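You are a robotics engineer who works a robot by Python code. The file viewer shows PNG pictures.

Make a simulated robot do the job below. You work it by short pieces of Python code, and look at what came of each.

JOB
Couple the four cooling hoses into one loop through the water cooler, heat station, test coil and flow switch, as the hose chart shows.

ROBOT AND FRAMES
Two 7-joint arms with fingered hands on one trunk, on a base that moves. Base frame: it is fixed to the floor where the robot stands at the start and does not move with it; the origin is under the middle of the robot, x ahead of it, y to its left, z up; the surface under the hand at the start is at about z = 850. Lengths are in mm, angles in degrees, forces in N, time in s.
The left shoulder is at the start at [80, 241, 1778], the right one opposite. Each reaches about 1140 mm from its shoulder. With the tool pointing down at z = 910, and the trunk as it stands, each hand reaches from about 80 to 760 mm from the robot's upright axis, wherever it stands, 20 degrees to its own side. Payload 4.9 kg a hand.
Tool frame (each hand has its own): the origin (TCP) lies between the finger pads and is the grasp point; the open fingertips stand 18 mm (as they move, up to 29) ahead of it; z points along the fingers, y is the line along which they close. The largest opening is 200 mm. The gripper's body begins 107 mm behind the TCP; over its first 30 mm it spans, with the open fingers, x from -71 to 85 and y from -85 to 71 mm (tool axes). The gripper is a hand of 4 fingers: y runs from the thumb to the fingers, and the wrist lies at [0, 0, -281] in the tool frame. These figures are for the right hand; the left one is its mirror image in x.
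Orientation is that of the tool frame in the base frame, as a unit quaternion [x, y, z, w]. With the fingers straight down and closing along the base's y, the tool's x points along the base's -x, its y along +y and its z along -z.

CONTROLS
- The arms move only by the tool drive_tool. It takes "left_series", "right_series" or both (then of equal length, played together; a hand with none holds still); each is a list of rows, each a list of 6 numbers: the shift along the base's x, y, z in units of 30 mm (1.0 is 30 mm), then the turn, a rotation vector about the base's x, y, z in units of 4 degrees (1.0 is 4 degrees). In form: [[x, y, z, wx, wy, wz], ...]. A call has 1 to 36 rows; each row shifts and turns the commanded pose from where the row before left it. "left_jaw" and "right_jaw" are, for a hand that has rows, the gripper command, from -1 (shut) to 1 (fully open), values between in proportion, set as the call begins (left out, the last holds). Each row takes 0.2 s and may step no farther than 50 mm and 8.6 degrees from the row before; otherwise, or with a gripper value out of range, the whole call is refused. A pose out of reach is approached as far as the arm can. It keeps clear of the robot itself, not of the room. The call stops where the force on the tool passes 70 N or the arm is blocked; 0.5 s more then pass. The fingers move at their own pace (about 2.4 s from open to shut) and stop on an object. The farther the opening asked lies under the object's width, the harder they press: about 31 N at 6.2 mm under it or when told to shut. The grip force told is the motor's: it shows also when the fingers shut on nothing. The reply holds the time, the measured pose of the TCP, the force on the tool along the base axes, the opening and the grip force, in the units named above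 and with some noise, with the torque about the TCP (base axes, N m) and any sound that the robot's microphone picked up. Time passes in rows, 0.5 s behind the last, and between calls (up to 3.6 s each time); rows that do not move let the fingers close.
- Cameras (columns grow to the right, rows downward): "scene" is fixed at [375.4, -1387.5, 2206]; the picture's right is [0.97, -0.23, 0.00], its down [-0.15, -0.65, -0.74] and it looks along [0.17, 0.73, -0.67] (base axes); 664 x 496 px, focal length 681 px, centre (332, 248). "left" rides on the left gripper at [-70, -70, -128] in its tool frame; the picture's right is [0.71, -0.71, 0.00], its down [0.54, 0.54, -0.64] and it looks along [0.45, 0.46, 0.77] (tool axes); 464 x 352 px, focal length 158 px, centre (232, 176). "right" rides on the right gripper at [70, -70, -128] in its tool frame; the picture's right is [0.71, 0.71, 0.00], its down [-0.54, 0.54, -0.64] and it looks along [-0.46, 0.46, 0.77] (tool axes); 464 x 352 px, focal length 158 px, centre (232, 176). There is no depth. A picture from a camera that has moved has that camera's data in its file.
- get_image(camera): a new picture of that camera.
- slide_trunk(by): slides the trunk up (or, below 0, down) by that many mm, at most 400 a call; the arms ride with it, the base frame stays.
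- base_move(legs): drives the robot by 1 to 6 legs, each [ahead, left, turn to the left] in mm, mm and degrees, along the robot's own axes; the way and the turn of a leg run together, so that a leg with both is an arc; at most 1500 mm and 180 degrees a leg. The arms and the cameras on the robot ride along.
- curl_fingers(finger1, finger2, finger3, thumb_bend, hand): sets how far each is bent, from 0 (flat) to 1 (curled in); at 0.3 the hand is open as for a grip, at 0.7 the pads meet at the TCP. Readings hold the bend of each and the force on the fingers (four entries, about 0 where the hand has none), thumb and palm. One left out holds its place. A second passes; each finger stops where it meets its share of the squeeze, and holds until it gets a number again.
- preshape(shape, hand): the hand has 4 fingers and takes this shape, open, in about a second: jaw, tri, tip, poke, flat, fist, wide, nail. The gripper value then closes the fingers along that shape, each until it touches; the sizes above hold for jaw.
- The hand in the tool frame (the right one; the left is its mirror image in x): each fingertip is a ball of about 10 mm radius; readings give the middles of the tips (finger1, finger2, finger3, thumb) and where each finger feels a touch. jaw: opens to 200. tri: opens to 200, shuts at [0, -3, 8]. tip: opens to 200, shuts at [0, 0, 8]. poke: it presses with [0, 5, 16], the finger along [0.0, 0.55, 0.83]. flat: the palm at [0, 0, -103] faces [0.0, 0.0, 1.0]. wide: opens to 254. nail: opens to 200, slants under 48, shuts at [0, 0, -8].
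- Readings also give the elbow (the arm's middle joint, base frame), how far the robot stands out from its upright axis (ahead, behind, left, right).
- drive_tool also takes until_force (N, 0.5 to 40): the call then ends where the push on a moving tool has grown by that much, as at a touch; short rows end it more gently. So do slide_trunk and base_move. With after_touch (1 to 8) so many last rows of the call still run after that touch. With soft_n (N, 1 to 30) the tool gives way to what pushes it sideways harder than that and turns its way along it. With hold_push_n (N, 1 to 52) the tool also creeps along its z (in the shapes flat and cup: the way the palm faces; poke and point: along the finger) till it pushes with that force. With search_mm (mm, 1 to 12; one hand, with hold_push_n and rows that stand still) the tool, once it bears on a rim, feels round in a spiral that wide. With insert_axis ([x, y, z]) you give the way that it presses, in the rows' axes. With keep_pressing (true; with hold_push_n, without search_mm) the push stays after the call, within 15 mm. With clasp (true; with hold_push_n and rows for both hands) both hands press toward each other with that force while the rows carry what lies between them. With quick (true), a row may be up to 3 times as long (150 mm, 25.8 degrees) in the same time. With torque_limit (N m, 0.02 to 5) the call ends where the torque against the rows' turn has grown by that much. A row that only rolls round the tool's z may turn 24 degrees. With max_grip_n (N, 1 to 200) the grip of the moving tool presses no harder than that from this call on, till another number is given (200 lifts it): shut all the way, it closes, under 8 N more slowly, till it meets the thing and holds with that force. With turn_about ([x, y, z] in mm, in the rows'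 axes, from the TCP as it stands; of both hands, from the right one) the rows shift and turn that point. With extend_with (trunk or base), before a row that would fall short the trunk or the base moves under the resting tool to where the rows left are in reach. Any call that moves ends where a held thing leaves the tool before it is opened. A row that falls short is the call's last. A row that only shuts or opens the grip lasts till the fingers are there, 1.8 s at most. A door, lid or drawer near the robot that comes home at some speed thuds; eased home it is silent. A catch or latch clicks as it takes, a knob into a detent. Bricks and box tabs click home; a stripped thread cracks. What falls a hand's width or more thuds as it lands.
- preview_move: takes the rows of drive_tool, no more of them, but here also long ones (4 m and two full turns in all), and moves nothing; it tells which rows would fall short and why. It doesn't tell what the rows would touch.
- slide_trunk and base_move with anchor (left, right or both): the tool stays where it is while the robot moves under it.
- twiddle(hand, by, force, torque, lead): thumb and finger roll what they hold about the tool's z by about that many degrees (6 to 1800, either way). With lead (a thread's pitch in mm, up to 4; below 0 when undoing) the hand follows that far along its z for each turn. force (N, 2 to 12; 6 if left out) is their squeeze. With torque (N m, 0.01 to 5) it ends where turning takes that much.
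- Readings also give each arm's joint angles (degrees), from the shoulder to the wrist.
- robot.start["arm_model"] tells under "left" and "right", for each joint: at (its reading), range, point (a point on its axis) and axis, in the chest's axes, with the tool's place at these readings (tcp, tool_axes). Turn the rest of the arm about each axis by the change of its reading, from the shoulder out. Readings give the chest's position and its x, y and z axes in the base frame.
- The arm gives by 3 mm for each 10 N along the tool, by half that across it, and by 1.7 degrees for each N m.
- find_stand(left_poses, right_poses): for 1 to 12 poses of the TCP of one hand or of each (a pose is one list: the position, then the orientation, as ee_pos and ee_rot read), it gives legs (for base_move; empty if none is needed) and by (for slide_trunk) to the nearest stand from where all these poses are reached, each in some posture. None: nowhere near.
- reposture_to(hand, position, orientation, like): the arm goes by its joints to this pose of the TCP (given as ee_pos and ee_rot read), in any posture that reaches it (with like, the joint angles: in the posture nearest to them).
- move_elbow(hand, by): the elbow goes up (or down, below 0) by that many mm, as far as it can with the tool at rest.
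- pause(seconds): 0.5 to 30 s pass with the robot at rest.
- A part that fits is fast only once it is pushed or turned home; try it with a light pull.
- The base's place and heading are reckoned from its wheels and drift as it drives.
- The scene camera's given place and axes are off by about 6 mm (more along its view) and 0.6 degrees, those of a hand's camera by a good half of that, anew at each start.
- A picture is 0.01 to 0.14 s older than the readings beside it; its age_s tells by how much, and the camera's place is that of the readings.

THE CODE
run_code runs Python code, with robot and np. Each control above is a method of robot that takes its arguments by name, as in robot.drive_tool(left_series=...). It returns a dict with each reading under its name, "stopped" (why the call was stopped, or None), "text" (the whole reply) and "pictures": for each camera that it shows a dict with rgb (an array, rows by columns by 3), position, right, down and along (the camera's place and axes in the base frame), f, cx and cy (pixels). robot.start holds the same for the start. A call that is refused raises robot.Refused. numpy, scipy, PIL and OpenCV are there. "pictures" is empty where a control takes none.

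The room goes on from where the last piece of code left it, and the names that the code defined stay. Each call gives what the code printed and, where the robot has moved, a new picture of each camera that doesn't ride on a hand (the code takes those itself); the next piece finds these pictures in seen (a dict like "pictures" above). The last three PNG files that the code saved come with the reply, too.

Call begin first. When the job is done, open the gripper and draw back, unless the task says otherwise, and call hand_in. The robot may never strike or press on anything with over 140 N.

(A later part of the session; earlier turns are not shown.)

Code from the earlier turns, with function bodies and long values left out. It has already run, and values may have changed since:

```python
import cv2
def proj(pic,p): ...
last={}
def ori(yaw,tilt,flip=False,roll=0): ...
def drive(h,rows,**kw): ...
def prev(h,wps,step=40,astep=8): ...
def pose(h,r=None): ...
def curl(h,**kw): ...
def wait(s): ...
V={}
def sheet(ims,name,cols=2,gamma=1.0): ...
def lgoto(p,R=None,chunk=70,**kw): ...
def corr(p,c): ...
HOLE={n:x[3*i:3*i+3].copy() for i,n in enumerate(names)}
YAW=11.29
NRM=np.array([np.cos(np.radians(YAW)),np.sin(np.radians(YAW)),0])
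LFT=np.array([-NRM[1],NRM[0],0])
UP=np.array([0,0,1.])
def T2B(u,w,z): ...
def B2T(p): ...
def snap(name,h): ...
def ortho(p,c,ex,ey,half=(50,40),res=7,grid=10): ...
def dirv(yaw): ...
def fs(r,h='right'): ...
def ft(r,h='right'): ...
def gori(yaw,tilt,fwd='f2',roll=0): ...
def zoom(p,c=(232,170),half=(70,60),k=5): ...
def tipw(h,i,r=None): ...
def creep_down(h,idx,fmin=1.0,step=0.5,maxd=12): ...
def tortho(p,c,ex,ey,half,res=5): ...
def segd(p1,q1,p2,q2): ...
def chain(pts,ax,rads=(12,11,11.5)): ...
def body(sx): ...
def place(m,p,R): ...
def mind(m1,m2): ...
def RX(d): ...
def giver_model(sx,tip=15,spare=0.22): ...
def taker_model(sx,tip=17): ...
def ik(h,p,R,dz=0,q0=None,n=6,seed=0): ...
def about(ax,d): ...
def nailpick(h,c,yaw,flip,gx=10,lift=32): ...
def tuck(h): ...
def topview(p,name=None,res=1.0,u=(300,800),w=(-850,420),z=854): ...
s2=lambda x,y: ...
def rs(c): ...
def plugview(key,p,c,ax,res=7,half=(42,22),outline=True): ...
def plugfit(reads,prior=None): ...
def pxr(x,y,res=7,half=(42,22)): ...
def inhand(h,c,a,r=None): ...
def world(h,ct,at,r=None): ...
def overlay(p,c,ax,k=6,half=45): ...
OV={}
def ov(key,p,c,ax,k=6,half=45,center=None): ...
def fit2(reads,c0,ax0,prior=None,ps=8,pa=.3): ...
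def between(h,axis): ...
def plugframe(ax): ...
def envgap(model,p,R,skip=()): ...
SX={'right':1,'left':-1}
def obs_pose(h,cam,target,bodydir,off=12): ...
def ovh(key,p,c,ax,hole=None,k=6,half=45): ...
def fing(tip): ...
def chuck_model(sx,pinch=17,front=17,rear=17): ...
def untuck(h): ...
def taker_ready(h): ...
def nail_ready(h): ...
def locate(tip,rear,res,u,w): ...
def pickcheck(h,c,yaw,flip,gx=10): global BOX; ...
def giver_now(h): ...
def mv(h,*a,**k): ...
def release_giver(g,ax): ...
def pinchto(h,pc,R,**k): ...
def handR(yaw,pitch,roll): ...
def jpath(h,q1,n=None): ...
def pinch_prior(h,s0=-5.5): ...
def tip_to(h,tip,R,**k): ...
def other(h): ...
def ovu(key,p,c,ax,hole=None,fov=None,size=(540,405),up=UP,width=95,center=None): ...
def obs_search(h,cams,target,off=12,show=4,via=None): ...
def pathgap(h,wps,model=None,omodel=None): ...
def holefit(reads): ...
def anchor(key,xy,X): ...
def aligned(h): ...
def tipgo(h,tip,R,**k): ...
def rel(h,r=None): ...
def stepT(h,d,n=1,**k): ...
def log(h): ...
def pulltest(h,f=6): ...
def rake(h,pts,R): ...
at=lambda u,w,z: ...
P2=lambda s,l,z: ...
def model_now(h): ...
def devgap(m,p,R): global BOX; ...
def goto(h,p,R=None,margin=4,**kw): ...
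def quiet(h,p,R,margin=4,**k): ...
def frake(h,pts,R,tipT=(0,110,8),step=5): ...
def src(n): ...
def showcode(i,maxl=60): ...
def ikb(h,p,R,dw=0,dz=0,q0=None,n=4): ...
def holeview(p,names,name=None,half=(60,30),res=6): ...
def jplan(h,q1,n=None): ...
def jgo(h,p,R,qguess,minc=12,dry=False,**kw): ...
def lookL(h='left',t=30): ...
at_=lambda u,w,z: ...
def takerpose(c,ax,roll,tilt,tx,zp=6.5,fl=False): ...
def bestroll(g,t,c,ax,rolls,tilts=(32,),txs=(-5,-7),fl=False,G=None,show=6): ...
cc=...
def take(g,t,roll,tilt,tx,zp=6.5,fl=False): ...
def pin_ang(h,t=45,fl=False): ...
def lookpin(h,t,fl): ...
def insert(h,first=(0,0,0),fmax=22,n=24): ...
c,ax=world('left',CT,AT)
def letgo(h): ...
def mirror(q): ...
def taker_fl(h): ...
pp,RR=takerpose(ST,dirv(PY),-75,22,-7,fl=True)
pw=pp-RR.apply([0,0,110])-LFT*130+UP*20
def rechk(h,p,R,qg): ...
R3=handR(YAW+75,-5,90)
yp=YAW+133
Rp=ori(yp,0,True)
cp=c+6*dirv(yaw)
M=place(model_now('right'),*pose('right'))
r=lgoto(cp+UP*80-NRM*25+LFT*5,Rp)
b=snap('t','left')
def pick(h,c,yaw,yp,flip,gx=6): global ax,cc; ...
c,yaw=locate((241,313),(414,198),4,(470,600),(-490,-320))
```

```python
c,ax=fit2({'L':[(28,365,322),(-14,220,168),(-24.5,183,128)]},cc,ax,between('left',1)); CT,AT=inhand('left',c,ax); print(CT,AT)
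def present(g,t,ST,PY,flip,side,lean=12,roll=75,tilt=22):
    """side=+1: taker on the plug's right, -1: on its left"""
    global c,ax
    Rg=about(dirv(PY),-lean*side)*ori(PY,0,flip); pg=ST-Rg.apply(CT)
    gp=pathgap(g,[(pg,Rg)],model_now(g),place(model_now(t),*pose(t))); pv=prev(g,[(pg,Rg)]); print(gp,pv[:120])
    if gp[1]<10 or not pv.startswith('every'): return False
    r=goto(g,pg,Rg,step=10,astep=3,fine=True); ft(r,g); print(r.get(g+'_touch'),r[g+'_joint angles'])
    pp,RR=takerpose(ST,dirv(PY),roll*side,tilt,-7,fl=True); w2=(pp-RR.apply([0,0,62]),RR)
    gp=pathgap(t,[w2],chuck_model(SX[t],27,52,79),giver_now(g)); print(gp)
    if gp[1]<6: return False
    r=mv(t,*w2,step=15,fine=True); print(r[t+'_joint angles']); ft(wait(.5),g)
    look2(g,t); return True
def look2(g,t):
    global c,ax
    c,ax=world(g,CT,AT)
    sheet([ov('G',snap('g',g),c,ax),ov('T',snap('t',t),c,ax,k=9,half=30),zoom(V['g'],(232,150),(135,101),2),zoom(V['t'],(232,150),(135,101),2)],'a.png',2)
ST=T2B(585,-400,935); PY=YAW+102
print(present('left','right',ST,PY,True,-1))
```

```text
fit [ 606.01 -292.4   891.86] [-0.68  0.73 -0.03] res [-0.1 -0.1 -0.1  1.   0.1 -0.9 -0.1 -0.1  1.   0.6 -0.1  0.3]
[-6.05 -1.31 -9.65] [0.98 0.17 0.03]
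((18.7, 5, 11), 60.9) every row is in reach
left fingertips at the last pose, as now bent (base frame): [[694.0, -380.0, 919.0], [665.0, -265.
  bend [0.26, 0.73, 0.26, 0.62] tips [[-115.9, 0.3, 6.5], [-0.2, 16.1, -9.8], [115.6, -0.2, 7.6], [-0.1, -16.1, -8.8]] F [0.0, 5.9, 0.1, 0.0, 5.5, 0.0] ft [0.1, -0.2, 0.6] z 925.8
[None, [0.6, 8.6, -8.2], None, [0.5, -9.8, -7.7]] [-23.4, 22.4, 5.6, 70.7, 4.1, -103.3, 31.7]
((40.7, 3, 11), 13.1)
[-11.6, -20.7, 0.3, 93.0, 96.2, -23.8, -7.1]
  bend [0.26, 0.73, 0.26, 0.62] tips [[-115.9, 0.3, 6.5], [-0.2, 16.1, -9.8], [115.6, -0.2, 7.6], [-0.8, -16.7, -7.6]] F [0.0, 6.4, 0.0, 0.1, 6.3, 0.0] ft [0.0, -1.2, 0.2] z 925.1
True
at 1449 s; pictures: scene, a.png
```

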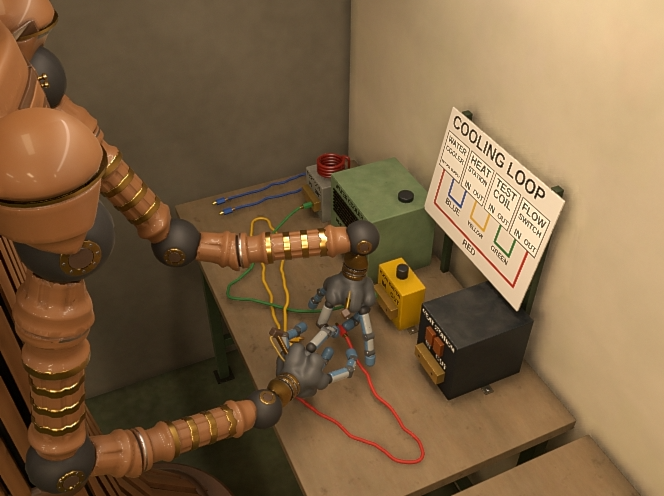

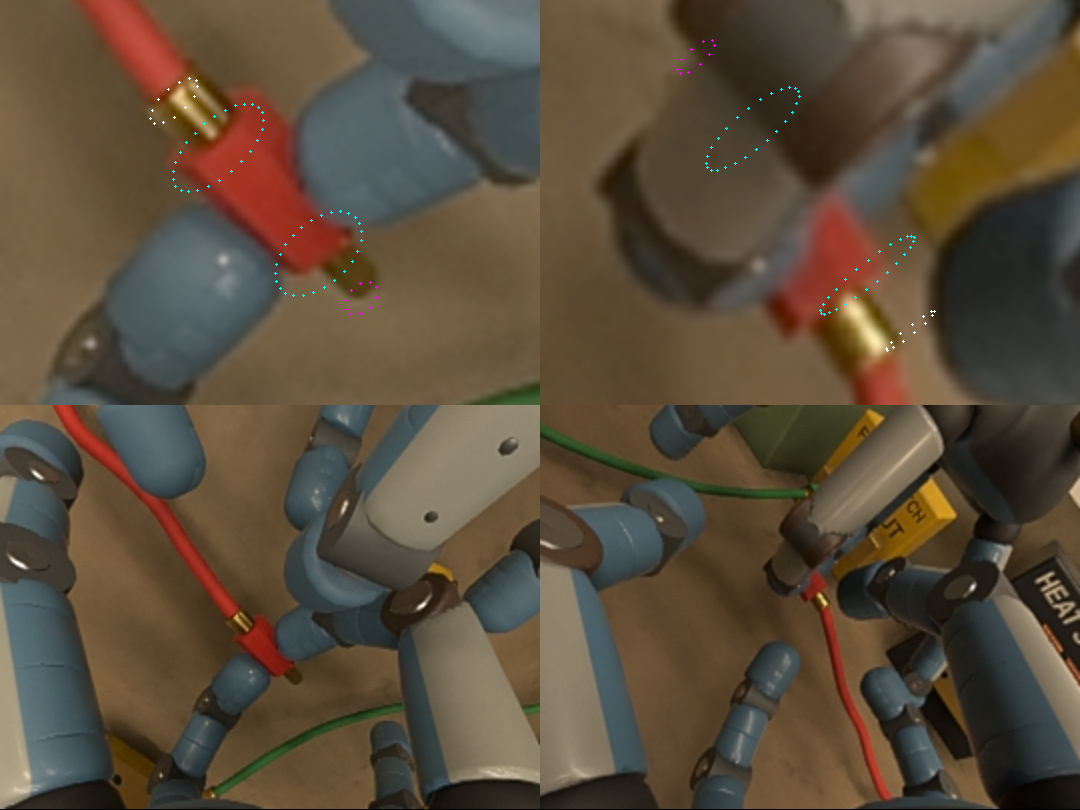

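```python
c,ax=fit2({'G':[(28,364,287),(-14,218,136),(-24.5,178,95)],'T':[(-24.5,332,355),(-14,295,300)]},c,ax,between('left',1)); CT,AT=inhand('left',c,ax); print(CT,AT,B2T(c),B2T(ax))
res=bestroll('left','right',c,ax,(-65,-75,-85,-95),(15,22,30),(-6,-7.5),True,show=10)
sheet([ov('G2',V['g'],c,ax),ov('T2',V['t'],c,ax,k=9,half=30)],'a.png',2)
```

```text
fit [ 653.2  -275.46  928.6 ] [-0.27  0.96  0.01] res [-0.3  0.5 -0.3 -0.3 -0.5 -1.5  0.7  0.7  0.3  1.2 -0.1  0.2 -0.8 -0.1  0.3  1.3]
[-4.36  0.09 -3.6 ] [ 0.99  0.13 -0.04] [ 586.63 -398.01  928.6 ] [-0.08  1.    0.01]
(1.8, 30, -75, -7.5, (1.8, 2, 2), (1.9, 11, 7), 18.4)
(1.8, 22, -75, -7.5, (1.8, 2, 2), (7.3, 5, 2), 19.3)
(1.6, 22, -85, -7.5, (1.6, 5, 2), (3.1, 4, 2), 9.4)
(1.5, 30, -85, -7.5, (1.5, 5, 2), (2.0, 11, 7), 9.1)
(1.1, 22, -85, -6, (1.1, 5, 2), (1.9, 4, 2), 9.4)
(1.0, 22, -75, -6, (1.0, 2, 2), (6.5, 5, 2), 19.3)
(0.9, 30, -75, -6, (0.9, 2, 2), (2.8, 11, 6), 18.4)
(0.9, 30, -85, -6, (0.9, 5, 2), (3.0, 11, 6), 9.1)
(0.2, 15, -75, -7.5, (0.2, 3, 0), (0.4, 3, 0), 19.8)
(-0.0, 15, -65, -7.5, (-0.0, 2, 2), (3.6, 3, 0), 31.4)
at 1449 s; pictures: a.png
```

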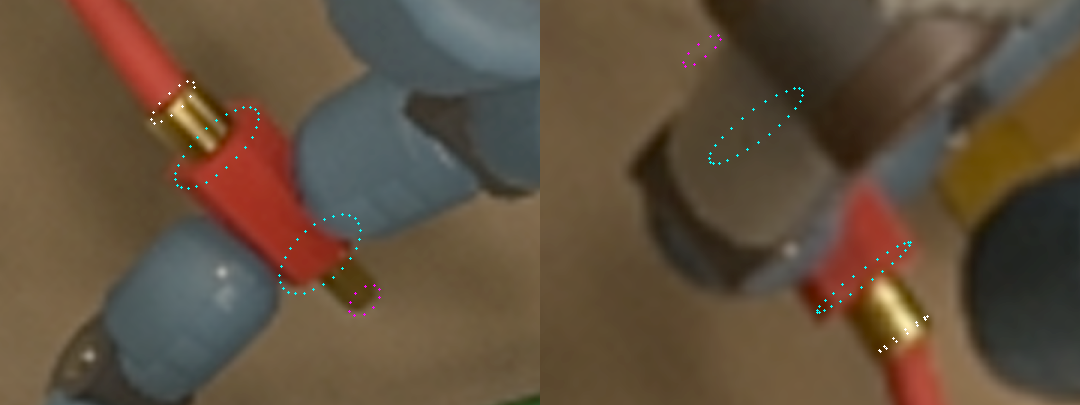

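```python
ok=take('left','right',-78,22,-8,6.2,True); print(ok)
c,ax=world('left',CT,AT)
sheet([ov('G',snap('g','left'),c,ax),ov('T',snap('t','right'),c,ax)],'a.png',2)
```

```text
axis at pinch plane [-0.68  0.    7.7 ] s -8.0 [0.1, 0.0, 0.0, 0.1, 0.1, 0.1] [0.1, 7.2, 0.0, 0.1, 6.8, 0.0] [-0.4, -0.1, -0.7]
 now [1.58 0.   5.21] -8.5
  bend [0.68, 0.53, 0.68, 0.42] tips [[15.9, -0.3, 7.6], [0.4, 52.7, 7.5], [-14.4, 0.9, 7.1], [0.2, -80.3, 8.3]] F [8.3, 0.0, 7.8, 0.0, 0.0, 0.1] ft [0.9, 0.4, 0.5] z 929.0
   giver [0.0, 6.6, 0.1, 0.0, 6.8, 0.0] [-1.0, -1.0, 0.7] [[9.5, -0.8, 8.6], None, [-8.1, 0.4, 6.1], None]
True
at 1458 s; pictures: scene, a.png
```

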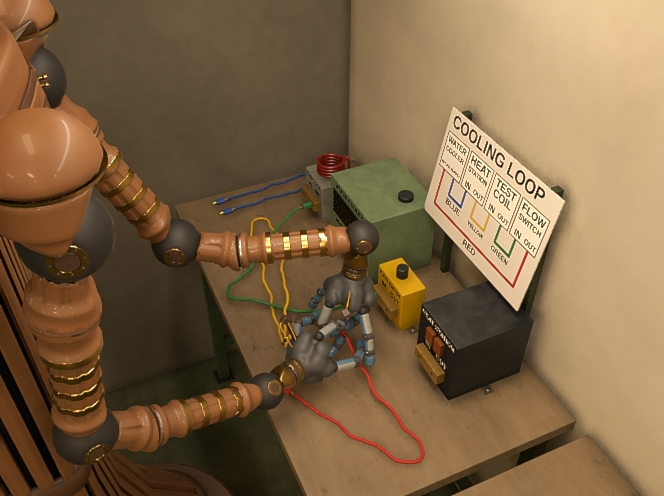

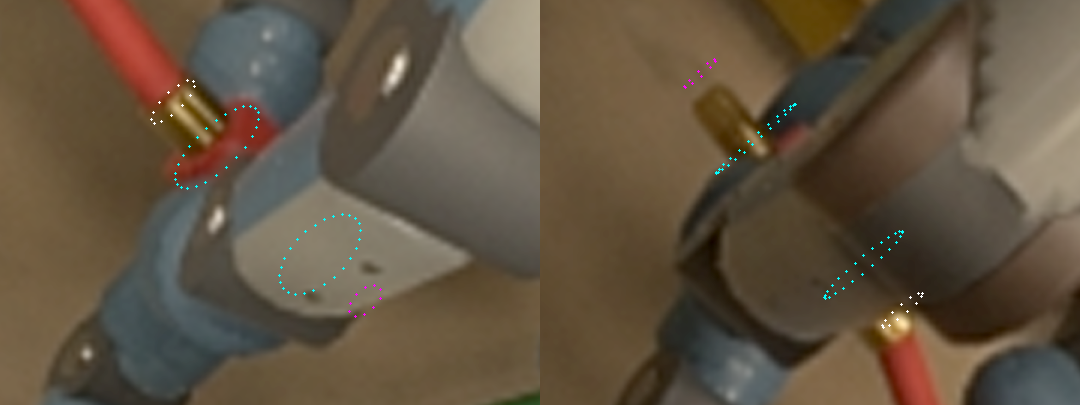

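```python
ok=release_giver('left',ax); print(ok); ft(last,'right')
p,Rl=pose('left'); lgoto(T2B(570,-300,1050),ori(PY,0,True)); lgoto(T2B(540,-90,1060),about(LFT,-15)*ori(PY,0,True))
ft(last,'right'); print(last['right_touch'])
b=snap('b','right')
def tipsov(im,h,key):
    p,u0,v0,k=OV[key]; P,R=pose(h)
    for t in last[h+'_fingertips']:
        q=(proj(p,P+R.apply(t))-[u0,v0])*k; cv2.drawMarker(im,(int(q[0]),int(q[1])),(255,255,0),cv2.MARKER_CROSS,10,1)
    for t in last.get(h+'_touch') or []:
        if t is not None:
            q=(proj(p,P+R.apply(t))-[u0,v0])*k; cv2.drawMarker(im,(int(q[0]),int(q[1])),(0,255,0),cv2.MARKER_TILTED_CROSS,8,1)
    return im
def lookpin(h,t,fl=True):
    b=snap('b',h); return [tipsov(ov('P',b,*pin_ang(h,t,fl)),h,'P'),zoom(b,(232,150),(135,101),2)]
sheet(lookpin('right',22),'a.png',2)
```

```text
True
  bend [0.68, 0.53, 0.68, 0.42] tips [[15.9, -0.3, 7.6], [0.4, 52.7, 7.5], [-16.1, 0.0, 6.6], [0.2, -80.3, 8.3]] F [8.2, 0.0, 8.2, 0.0, 0.0, 0.0] ft [0.3, -0.1, -0.1] z 928.8
  bend [0.68, 0.53, 0.68, 0.42] tips [[15.9, -0.3, 7.6], [0.4, 52.7, 7.5], [-16.1, 0.0, 6.6], [0.2, -80.3, 8.3]] F [8.1, 0.1, 8.1, 0.0, 0.1, 0.0] ft [0.0, -1.2, 0.0] z 929.8
[[8.7, 0.1, 8.0], None, [-8.6, -0.2, 5.4], None]
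at 1469 s; pictures: scene, a.png
```

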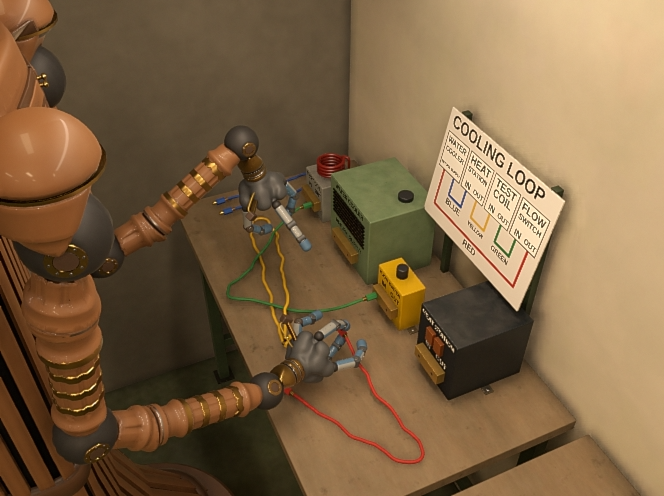

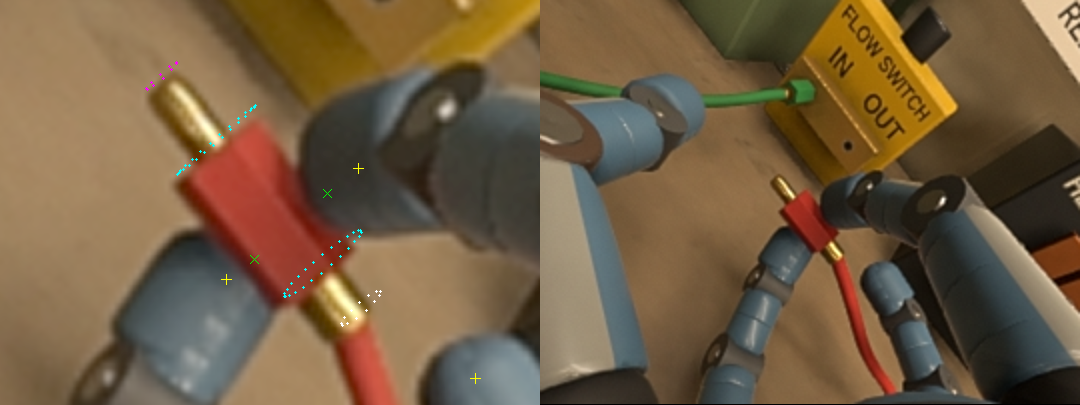

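```python
R3=handR(YAW+85,-5,90); tg=T2B(590,-385,958)
pv=prev('right',[(tg-R3.apply([0,0,8]),R3)]); print(pv,ik('right',tg,R3,q0=last['right_joint angles'])[0][:4])
if pv.startswith('every'):
    r=pinchto('right',tg,R3,step=8,astep=3); ft(r,'right'); print(r['right_touch'],r['right_joint angles']); wait(.5)
    sheet(lookpin('right',55),'a.png',2)
```

```text
every row is in reach
right fingertips at the last pose, as now bent (base frame): [[655.0, -262.0, 973.0], [708.0, -258.0, 957.0], [655.0, -266.0, 941.0], [575.0, -272.0, 957.0]] (0.0, 37.0, array([ 20.,  18., -32.,  47., 101., -78., -26.]), array([ 217., -690., 1205.]))
  goto err [ 2.97  0.96 -1.1 ] 0.4 ["right joints allow a turn about the tool's z of: [190.0, -140.0]", 'stops so far: 2, the hardest at 89 N']
  bend [0.68, 0.53, 0.68, 0.42] tips [[16.4, 0.1, 7.6], [0.4, 52.7, 7.5], [-16.1, 0.0, 6.6], [0.2, -80.3, 8.3]] F [8.0, 0.0, 8.0, 0.0, 0.0, 0.1] ft [0.1, 0.6, -0.4] z 957.6
[[8.0, 0.4, 7.7], None, [-9.2, 0.0, 5.6], None] [1.7, 15.5, 0.7, 49.0, 86.3, -85.8, -25.8]
at 1475 s; pictures: scene, a.png
```

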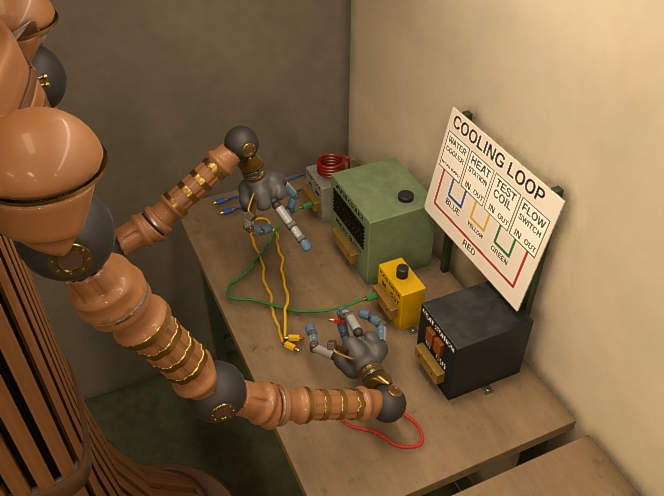

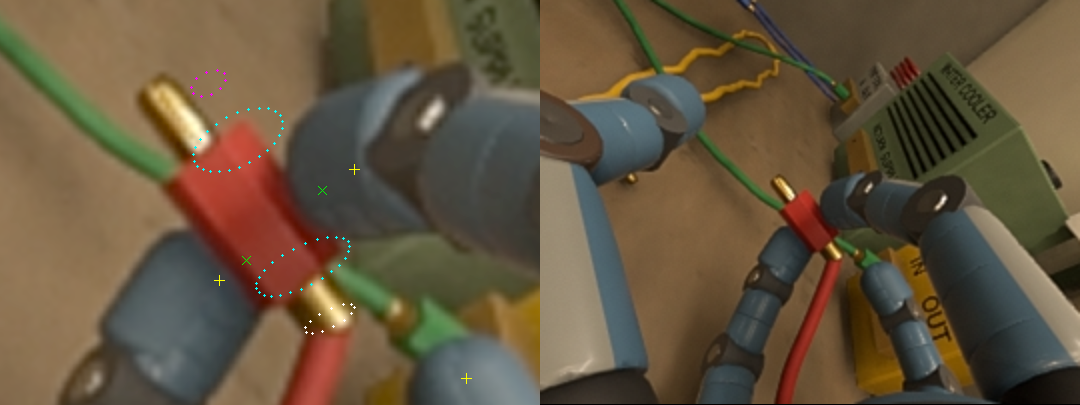

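```python
ims=[]
for b_,t_ in ((0.60,25),(0.625,30),(0.645,38)):
    r=curl('right',finger2=b_); ft(r,'right'); print(r['right_touch'])
    ims.append(lookpin('right',t_)[0])
    if min(r['right_finger forces'][0],r['right_finger forces'][2])<4 or r['right_finger forces'][1]>4: break
sheet(ims,'a.png',2)
```

```text
bend [0.68, 0.6, 0.68, 0.42] tips [[16.4, 0.1, 7.6], [0.0, 34.8, 7.8], [-16.1, 0.0, 6.6], [0.2, -80.3, 8.3]] F [8.0, 0.1, 8.1, 0.0, 0.0, 0.0] ft [-0.8, 0.0, -0.4] z 957.6
[[9.8, -0.6, 8.5], None, [-9.4, 0.5, 6.3], None]
  bend [0.68, 0.62, 0.68, 0.42] tips [[16.4, 0.1, 7.6], [-0.5, 30.5, 7.9], [-15.2, 0.2, 8.2], [0.2, -80.3, 8.3]] F [7.9, 0.0, 8.2, 0.1, 0.0, 0.0] ft [-0.1, 0.6, -0.2] z 957.6
[[8.7, -0.3, 7.5], None, [-8.9, -0.3, 6.6], None]
  bend [0.68, 0.64, 0.68, 0.42] tips [[16.4, 0.1, 7.6], [0.1, 26.4, 8.0], [-15.2, 0.2, 8.2], [0.2, -80.3, 8.3]] F [8.0, 0.3, 8.1, 0.0, 0.0, 0.0] ft [0.1, 0.1, -1.6] z 957.6
[[8.7, -0.2, 7.4], None, [-8.6, -0.1, 6.3], None]
at 1478 s; pictures: scene, a.png
```

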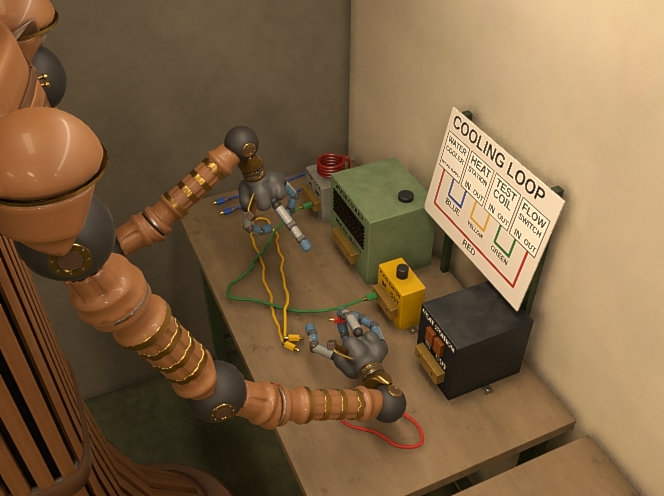

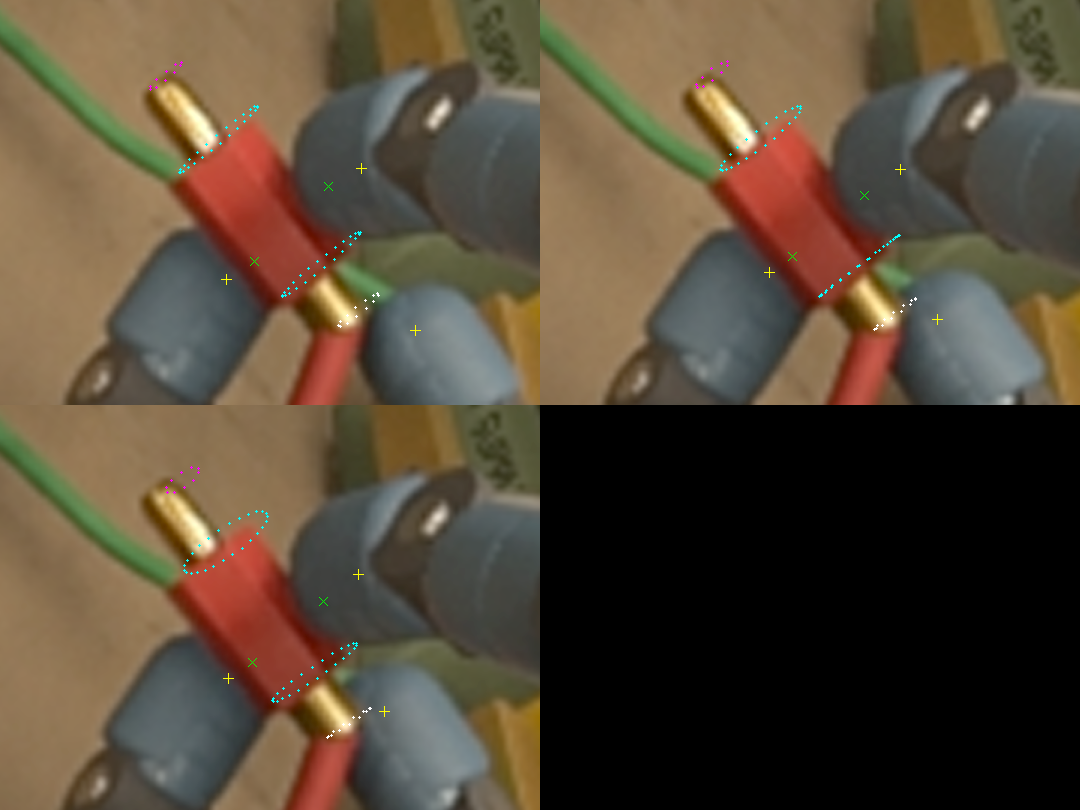

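```python
def observer(h):
    drive(h,[[0]*6]*2,max_grip_n=200); curl(h,finger1=0.6,finger3=0.6,finger2=0.6,thumb_bend=0.6); ft(wait(1.5),h)
observer('left')
P,R=pose('right'); pc=P+R.apply([0,0,8])
T=obs_search('left',[pc+UP*200+LFT*70,pc+UP*170+LFT*110],pc,show=4)
```

```text
bend [0.59, 0.6, 0.55, 0.6] tips [[-37.8, 0.4, 8.8], [0.3, 35.0, 8.0], [43.9, 0.3, 13.6], [0.2, -35.3, 9.5]] F [0.0, 0.0, 0.0, 0.0, 0.1, 0.0] ft [0.2, -0.4, 0.6] z 1061.5
963 (True, array([ 592.96, -315.01, 1156.91]), 210, 41.3, 49.8) [ 628.07 -305.77  999.22]
956 (True, array([ 592.96, -315.01, 1156.91]), 240, 26.6, 44.5) [ 653.77 -330.03 1007.71]
952 (True, array([ 592.96, -275.01, 1126.91]), 210, 37.0, 45.8) [ 628.07 -303.15  971.48]
950 (True, array([ 592.96, -315.01, 1156.91]), 180, 98.2, 50.9) [ 592.96 -296.89  996.11]
at 1481 s; pictures: scene
```

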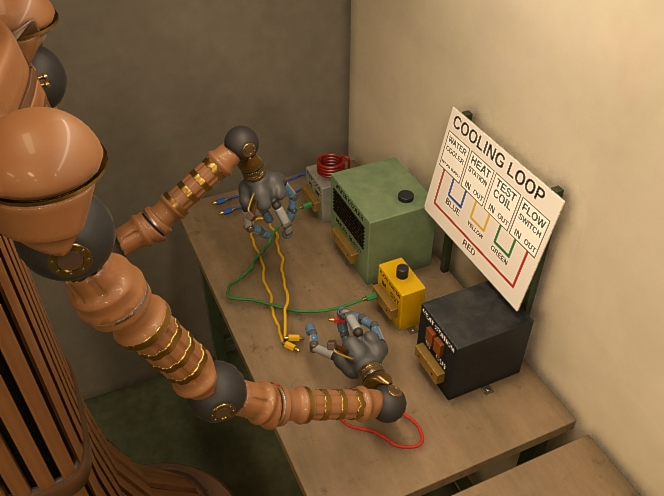

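```python
po,Ro=T[3][6:8]
r=lgoto(po+LFT*60+UP*30,Ro); r=lgoto(po,Ro); wait(.5)
def planeview(o,h,res=5):
    p=snap('o',o); P,R=pose(h); sx=SX[h]
    im=ortho(p,P+R.apply([0,0,5]),R.apply([0,sx,0]),R.apply([0,0,1]),(54,40),res,grid=0).copy()
    for t in last[h+'_fingertips']: cv2.drawMarker(im,(int((54+sx*t[1])*res),int((40-(t[2]-5))*res)),(255,255,0),cv2.MARKER_CROSS,10,1)
    return im
ims=[planeview('left','right')]
for b_ in (0.66,0.675):
    r=curl('right',finger2=b_); ft(r,'right'); print(r['right_touch'])
    ims.append(planeview('left','right'))
    if min(r['right_finger forces'][0],r['right_finger forces'][2])<4 or r['right_finger forces'][1]>3.5: break
ims.append(lookpin('right',40)[0])
sheet(ims,'a.png',2)
```

```text
goto err [ 2.21  0.78 -2.25] 0.5 ["left joints allow a turn about the tool's z of: [180.0, -160.0]", 'stops so far: 2, the hardest at 89 N']
  goto err [-2.38 -1.94  0.69] 0.2 ["left joints allow a turn about the tool's z of: [190.0, -230.0]", 'stops so far: 2, the hardest at 89 N']
  bend [0.68, 0.66, 0.68, 0.42] tips [[15.6, -1.6, 6.9], [1.0, 17.7, 9.3], [-15.2, -2.3, 6.9], [0.2, -80.3, 8.3]] F [8.3, 2.9, 8.2, 0.0, 0.0, 0.0] ft [-0.4, -0.2, -0.4] z 956.2
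[[9.0, -1.5, 7.5], [-0.8, 12.4, 2.9], [-8.8, -2.5, 6.6], None]
  bend [0.68, 0.66, 0.68, 0.42] tips [[15.7, -0.1, 6.3], [-2.2, 21.2, 8.4], [-15.2, -0.7, 7.1], [0.2, -80.3, 8.3]] F [8.5, 1.3, 8.2, 0.1, 0.1, 0.1] ft [-0.3, -0.1, -0.7] z 956.2
[[8.8, -0.9, 7.5], [-1.4, 17.1, -0.4], [-8.2, -0.6, 5.9], None]
at 1488 s; pictures: scene, a.png
```

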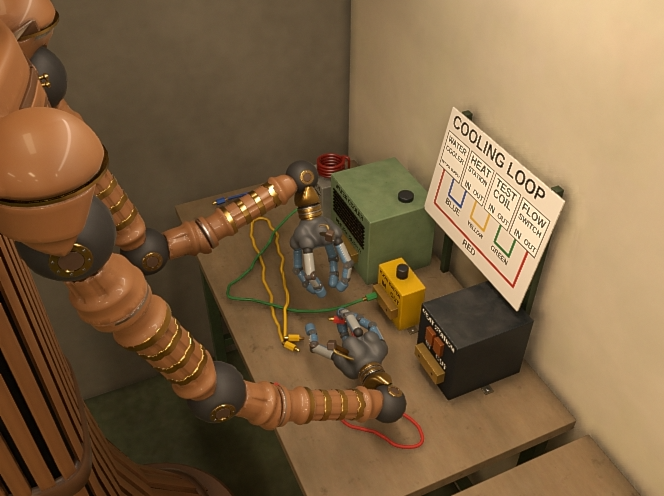

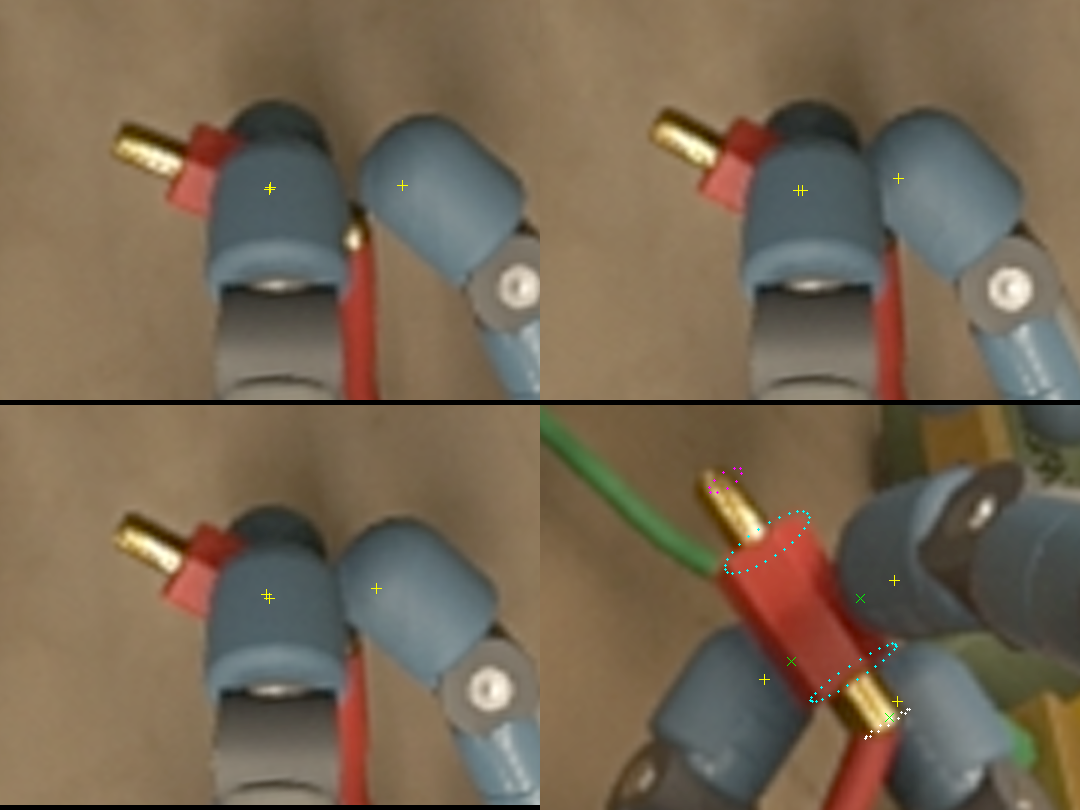

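```python
ims=[]
for b_ in (0.57,0.60,0.625,0.645):
    r=curl('right',thumb_bend=b_)
    if abs(r['right_bend'][3]-b_)>0.015 and r['right_finger forces'][4]<.5: r=wait(1)
    ft(r,'right'); print(r['right_touch'])
    ims.append(planeview('left','right'))
    if min(r['right_finger forces'][0],r['right_finger forces'][2])<4 or r['right_finger forces'][4]>5: break
sheet(ims,'a.png',2)
```

```text
bend [0.68, 0.67, 0.68, 0.56] tips [[15.8, -0.7, 6.6], [1.7, 16.5, 8.3], [-16.2, -2.3, 6.6], [0.2, -45.0, 7.9]] F [8.2, 2.5, 9.2, 0.1, 0.1, 0.0] ft [0.2, 0.7, -0.2] z 956.2
[[7.5, -2.6, 7.7], [-0.7, 11.1, 4.0], [-9.1, -2.0, 5.6], None]
  bend [0.68, 0.67, 0.68, 0.6] tips [[15.8, -0.7, 6.6], [0.1, 17.5, 9.1], [-16.2, -2.3, 6.6], [0.4, -34.9, 8.4]] F [8.7, 3.6, 8.6, 0.0, 0.4, 0.0] ft [1.0, -0.2, -0.9] z 956.2
[[9.1, -2.1, 7.5], [-0.4, 11.1, 4.4], [-8.7, -2.1, 6.4], [1.3, -30.4, 17.0]]
  bend [0.68, 0.66, 0.68, 0.6] tips [[15.8, -0.7, 6.6], [0.2, 18.5, 8.9], [-16.2, -2.3, 6.6], [-0.2, -33.3, 7.9]] F [9.1, 1.7, 8.5, 0.0, 1.2, 0.1] ft [-0.6, -0.9, -0.2] z 956.2
[[8.6, -1.2, 6.5], [0.3, 11.1, 5.1], [-9.6, -1.8, 6.3], [0.1, -25.0, 9.0]]
  bend [0.69, 0.66, 0.68, 0.61] tips [[14.6, -1.0, 6.7], [0.0, 17.8, 11.1], [-15.7, -1.5, 8.4], [0.3, -32.1, 6.3]] F [8.6, 1.6, 9.1, 0.0, 0.8, 0.0] ft [-1.2, 0.2, -0.1] z 956.2
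[[8.1, -1.4, 8.2], [0.8, 10.1, 6.8], [-9.1, -2.3, 6.8], [-0.7, -23.0, 6.9]]
at 1493 s; pictures: scene, a.png
```

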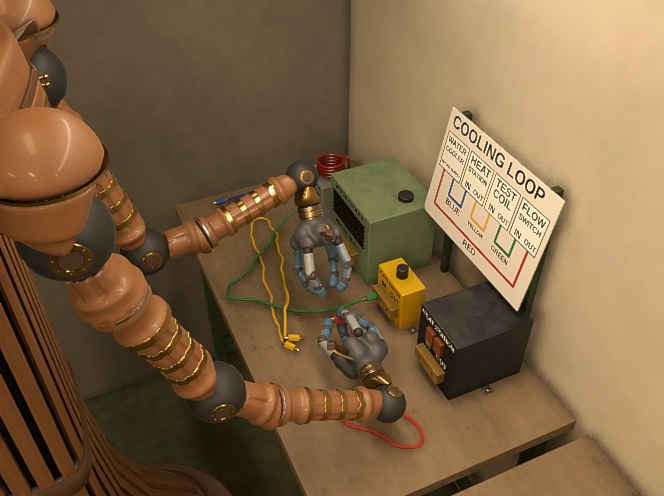

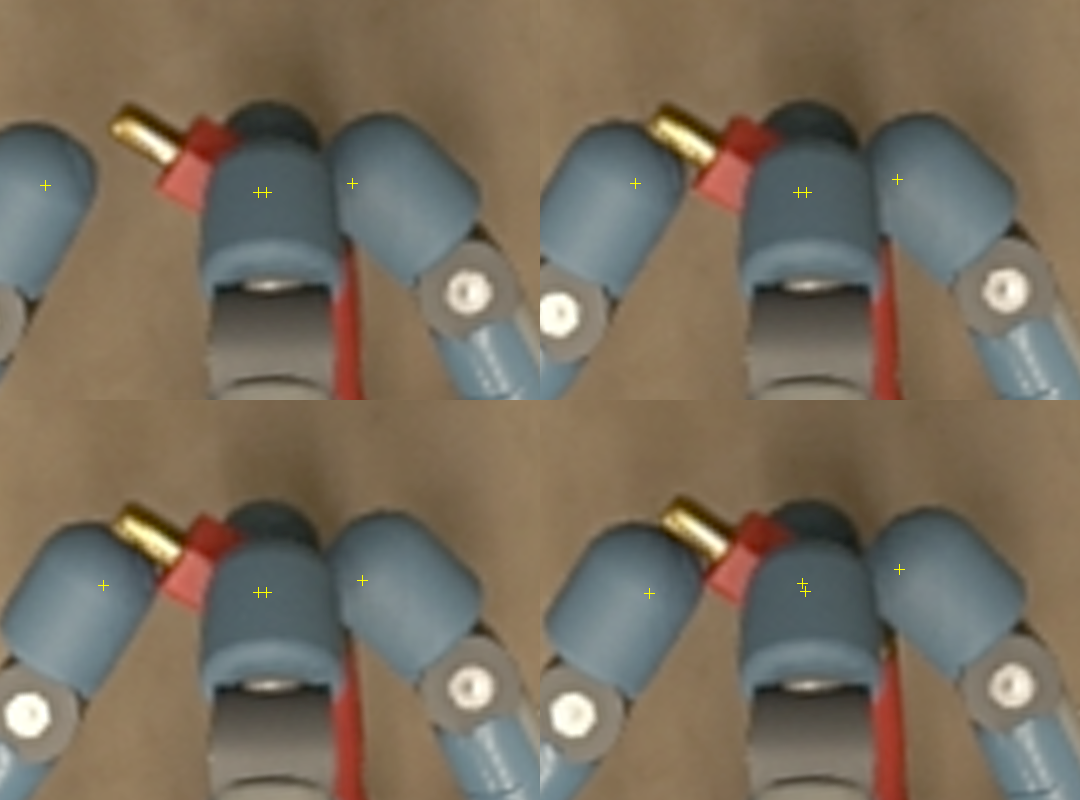

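```python
curl('right',thumb_bend=0.42,finger2=0.6); r=wait(1); ft(r,'right'); print(r['right_touch'])
ims=[planeview('left','right')]
lgoto(po+LFT*110+UP*30,Ro)
curl('left',finger1=0.66,finger3=0.66,finger2=0.3,thumb_bend=0.66); ft(wait(1.5),'left')
P,R=pose('right')
def postpt(h,th,L=30,off=14.5,up=0):
    P,R=pose(h); t=np.radians(th); y=-L*np.cos(t)-off*np.sin(t); z=7+L*np.sin(t)-off*np.cos(t)
    return P+R.apply([0,y,z])+UP*up
M=place(model_now('right'),P,R); m=model_now('left')
for yw in (-90,-60,-45):
    Rf=gori(YAW+yw,-12); f=lambda x:x-Rf.apply((0,110,8))
    print(yw,[float(mind(M,place(m,f(postpt('right',th,up=-3)),Rf))[0]) for th in (20,35,55,75,90)],prev('left',[(f(postpt('right',20,up=60)),Rf),(f(postpt('right',20)),Rf)])[:100])
sheet(ims,'a.png',1)
```

```text
bend [0.69, 0.6, 0.68, 0.43] tips [[15.2, 0.3, 6.3], [-0.2, 31.6, 10.9], [-16.5, 0.1, 8.3], [-0.3, -78.5, 8.1]] F [7.9, 0.0, 8.2, 0.0, 0.0, 0.0] ft [-0.6, 0.2, 0.0] z 956.2
[[7.7, 1.0, 8.0], None, [-8.6, -0.3, 6.9], None]
  goto err [ 2.43 -2.01 -1.21] 0.4 ["left joints allow a turn about the tool's z of: [210.0, -140.0]", 'stops so far: 2, the hardest at 89 N']
  bend [0.66, 0.3, 0.66, 0.66] tips [[-19.7, 0.4, 7.7], [-0.1, 109.9, 8.7], [19.5, 0.0, 7.8], [-0.3, -19.4, 7.9]] F [0.1, 0.0, 0.0, 0.1, 0.0, 0.1] ft [0.1, -0.8, 0.0] z 1024.8
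-90 [10.9, 10.9, 9.9, 9.1, 8.6] every row is in reach
left fingertips at the last pose, as now bent (base frame): [[582.0, -168.0, 9
-60 [10.6, 10.7, 9.7, 9.0, 8.6] every row is in reach
left fingertips at the last pose, as now bent (base frame): [[536.0, -202.0, 9
-45 [10.5, 10.6, 9.7, 9.0, 8.6] every row is in reach
left fingertips at the last pose, as now bent (base frame): [[521.0, -227.0, 9
at 1500 s; pictures: scene, a.png
```

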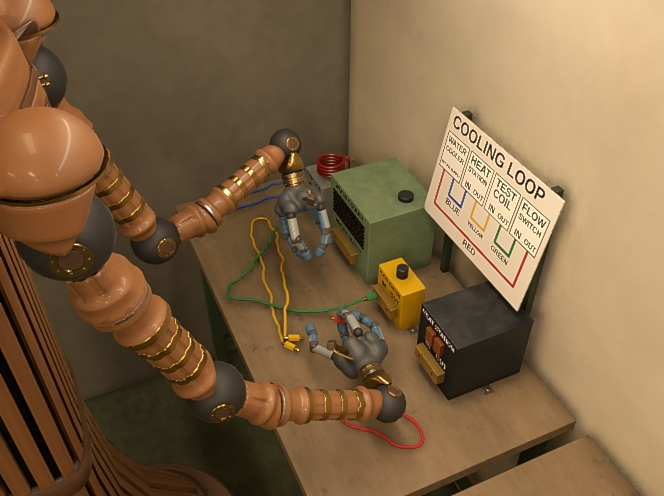

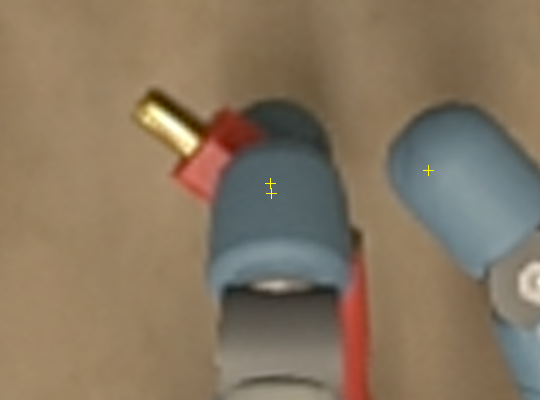

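```python
Rf=gori(YAW-75,-12); f=lambda x:x-Rf.apply((0,110,8))
lgoto(f(postpt('right',15,L=32,up=60))+LFT*25,Rf); lgoto(f(postpt('right',15,L=32,up=30)),Rf,fine=True)
r=goto('left',f(postpt('right',15,L=32,up=-4)),Rf,step=4,until_force=2.5); wait(.5)
ims=lookpin('right',43)[:1]
if not r['stopped']:
    for th in (35,50,65,80):
        r=quiet('left',f(postpt('right',th,L=28,up=-4)),Rf,step=2,until_force=4)
        print(th,r['left_finger forces'],r['right_finger forces'],r['right_touch'],r['right_ft_force'])
        if th>35: ims.append(lookpin('right',th)[0])
        if r['stopped'] and 'left the tool' not in r['stopped']: break
sheet(ims,'a.png',2)
```

```text
goto err [ 3.31 -1.14  0.94] 0.4 ["left joints allow a turn about the tool's z of: [180.0, -190.0]", 'stops so far: 2, the hardest at 89 N']
35 [0.1, 0.1, 0.0, 0.0, 0.0, 0.0] [7.9, 0.0, 8.2, 0.1, 0.0, 0.1] [[8.0, 0.9, 7.4], None, [-9.1, -0.4, 6.8], None] [0.3, 0.3, -0.5]
50 [0.0, 1.2, 0.0, 0.1, 0.0, 0.0] [7.5, 0.0, 8.3, 0.0, 0.0, 0.0] [[8.7, 1.7, 7.3], None, [-9.4, -0.1, 7.0], None] [0.1, 0.7, -0.8]
65 [0.0, 0.1, 0.0, 0.0, 0.1, 0.0] [6.3, 0.1, 6.6, 0.0, 0.1, 0.0] [[7.1, 0.5, 5.6], None, [-10.3, -0.4, 6.0], None] [-0.6, 0.4, -0.2]
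80 [0.0, 0.6, 0.1, 0.0, 0.0, 0.0] [6.3, 0.1, 6.5, 0.0, 0.1, 0.0] [[7.0, -0.1, 5.9], None, [-10.1, 0.0, 7.4], None] [0.2, 1.0, -0.2]
at 1520 s; pictures: scene, a.png
```

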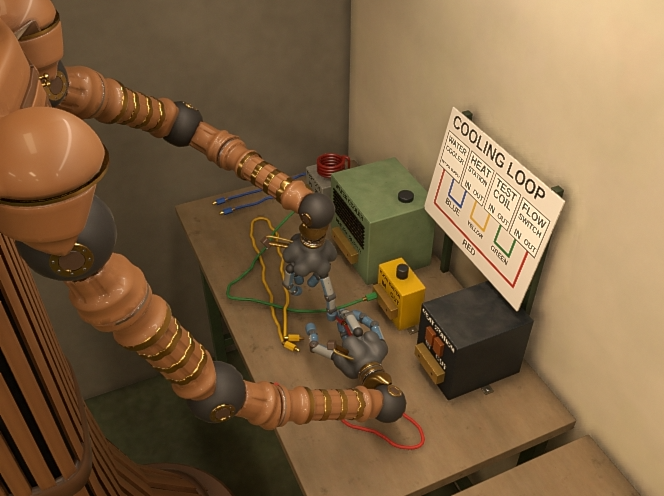

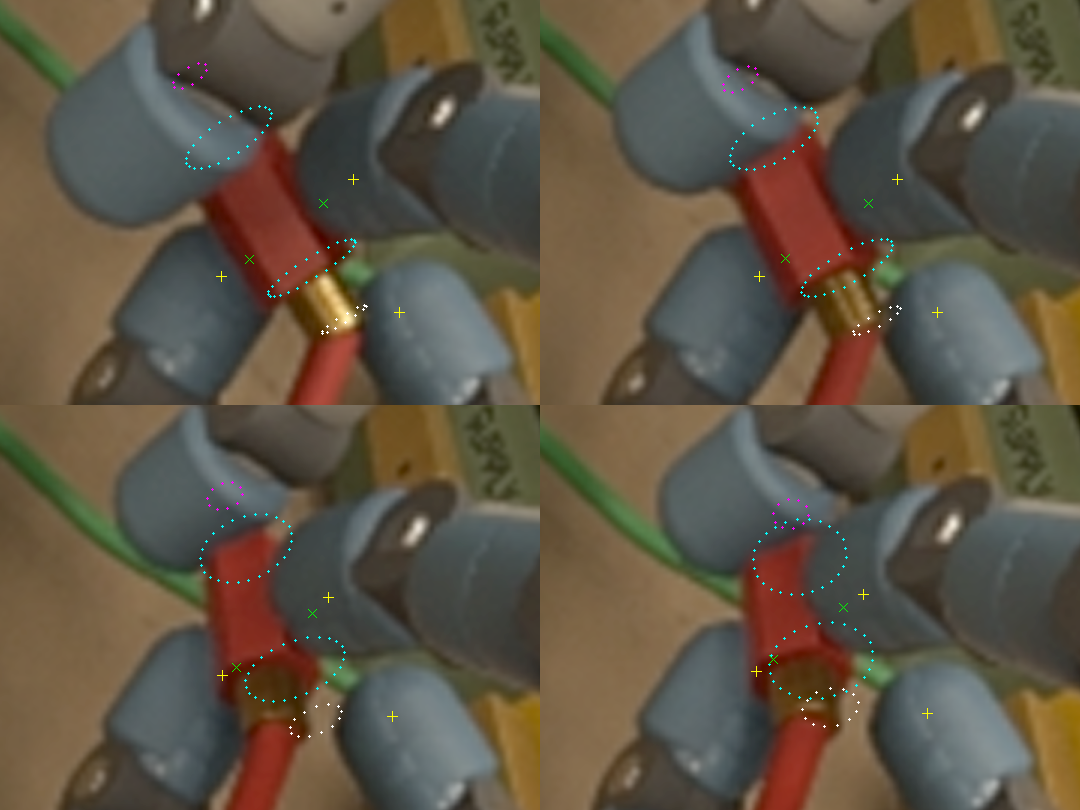

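```python
P,R=pose('right'); p,_=pose('left'); quiet('left',p+R.apply([0,-10,8])+UP*8,Rf,step=3); goto('left',p+R.apply([0,-15,50])+UP*60,Rf,step=15)
ims=lookpin('right',80)[:1]
r=curl('right',finger2=0.63,thumb_bend=0.63); r=curl('right',finger2=0.665,thumb_bend=0.665); ft(r,'right')
r=curl('right',finger2=0.76,thumb_bend=0.76); r=curl('right',finger1=0.77,finger3=0.77); ft(r,'right'); print(r['right_touch'])
ims+=lookpin('right',88)[:1]
sheet(ims,'a.png',2)
```

```text
bend [0.7, 0.66, 0.69, 0.66] tips [[11.9, 1.0, 5.0], [-0.6, 19.6, 7.3], [-13.8, 0.8, 7.1], [-0.1, -20.5, 9.1]] F [6.3, 0.1, 6.7, 0.1, 1.3, 0.0] ft [0.0, 0.3, 0.4] z 957.7
  bend [0.7, 0.67, 0.69, 0.69] tips [[11.9, 1.1, 6.4], [0.8, 16.9, 8.2], [-13.7, 1.3, 7.3], [0.0, -16.9, 9.9]] F [8.3, 8.9, 9.1, 0.0, 12.3, 0.1] ft [-0.4, 0.4, 0.6] z 957.6
[[7.6, 1.0, 5.9], [-0.9, 9.5, 6.8], [-8.5, 2.1, 7.7], [-2.3, -10.2, 10.6]]
at 1527 s; pictures: scene, a.png
```

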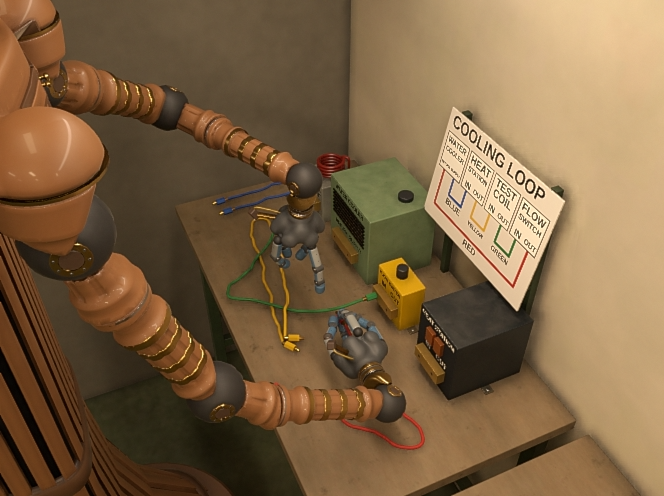

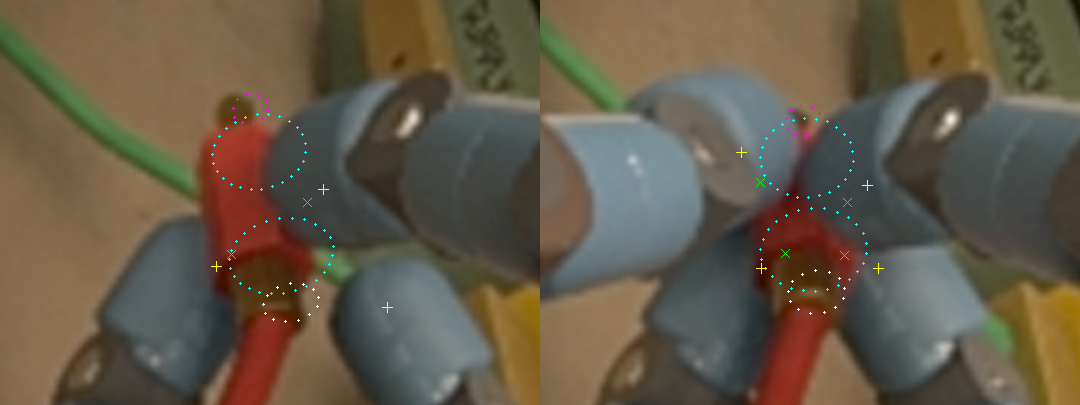

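```python
lgoto(T2B(560,-130,1070),Rf); observer('left')
Hh=HOLE['flowOUT']-LFT*0.5-UP*1.5+NRM*1
CT,AT=np.array([-0.5,0,11.5]),np.array([0,-0.03,1.]); AT/=np.linalg.norm(AT)
Ra=handR(YAW+25,-7,110); Ri=handR(YAW,-9,135)
pa=T2B(640,-400,950); pi_=Hh-NRM*28-Ri.apply(CT+28*AT)
print(prev('right',[(pa,Ra),(pi_,Ri)]),envgap(model_now('right'),pi_,Ri))
for qg in ([0,-5,-10,71,56,26,84],[0,-5,-10,71,-124,-26,-96],[0,-5,0,71,100,-20,30]): print(ik('right',pi_,Ri,q0=qg)[0][:4],ik('right',pa,Ra,q0=qg)[0][:3])
```

```text
bend [0.6, 0.6, 0.6, 0.6] tips [[-34.6, 0.0, 8.3], [0.5, 34.8, 7.7], [35.0, -0.1, 8.0], [0.0, -35.1, 8.1]] F [0.0, 0.0, 0.0, 0.1, 0.0, 0.1] ft [0.4, -0.2, -0.4] z 1070.0
every row is in reach
right fingertips at the last pose, as now bent (base frame): [[732.0, -238.0, 920.0], [731.0, -241.0, 900.0], [726.0, -221.0, 901.0], [732.0, -217.0, 923.0]] (19.1, 6, 11)
(0.0, 55.0, array([-34.,   6.,  -8.,  57.,  74.,  42.,  75.]), array([ 121., -596., 1179.])) (0.0, 52.0, array([-55.,  -7.,  27.,  75.,   7.,  14., 107.]))
(0.0, 55.0, array([   8.,   11.,  -64.,   57.,  -91.,  -50., -107.]), array([ 156., -628., 1183.])) (0.1, 21.0, array([ -86.,  -11.,   50.,   75., -141.,  -17.,  -98.]))
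(0.0, 55.0, array([-34.,   6.,  -8.,  57.,  74.,  42.,  75.]), array([ 121., -596., 1179.])) (0.0, 47.0, array([ 60., -17., -57.,  75., 106., -28., -18.]))
at 1532 s; pictures: scene
```

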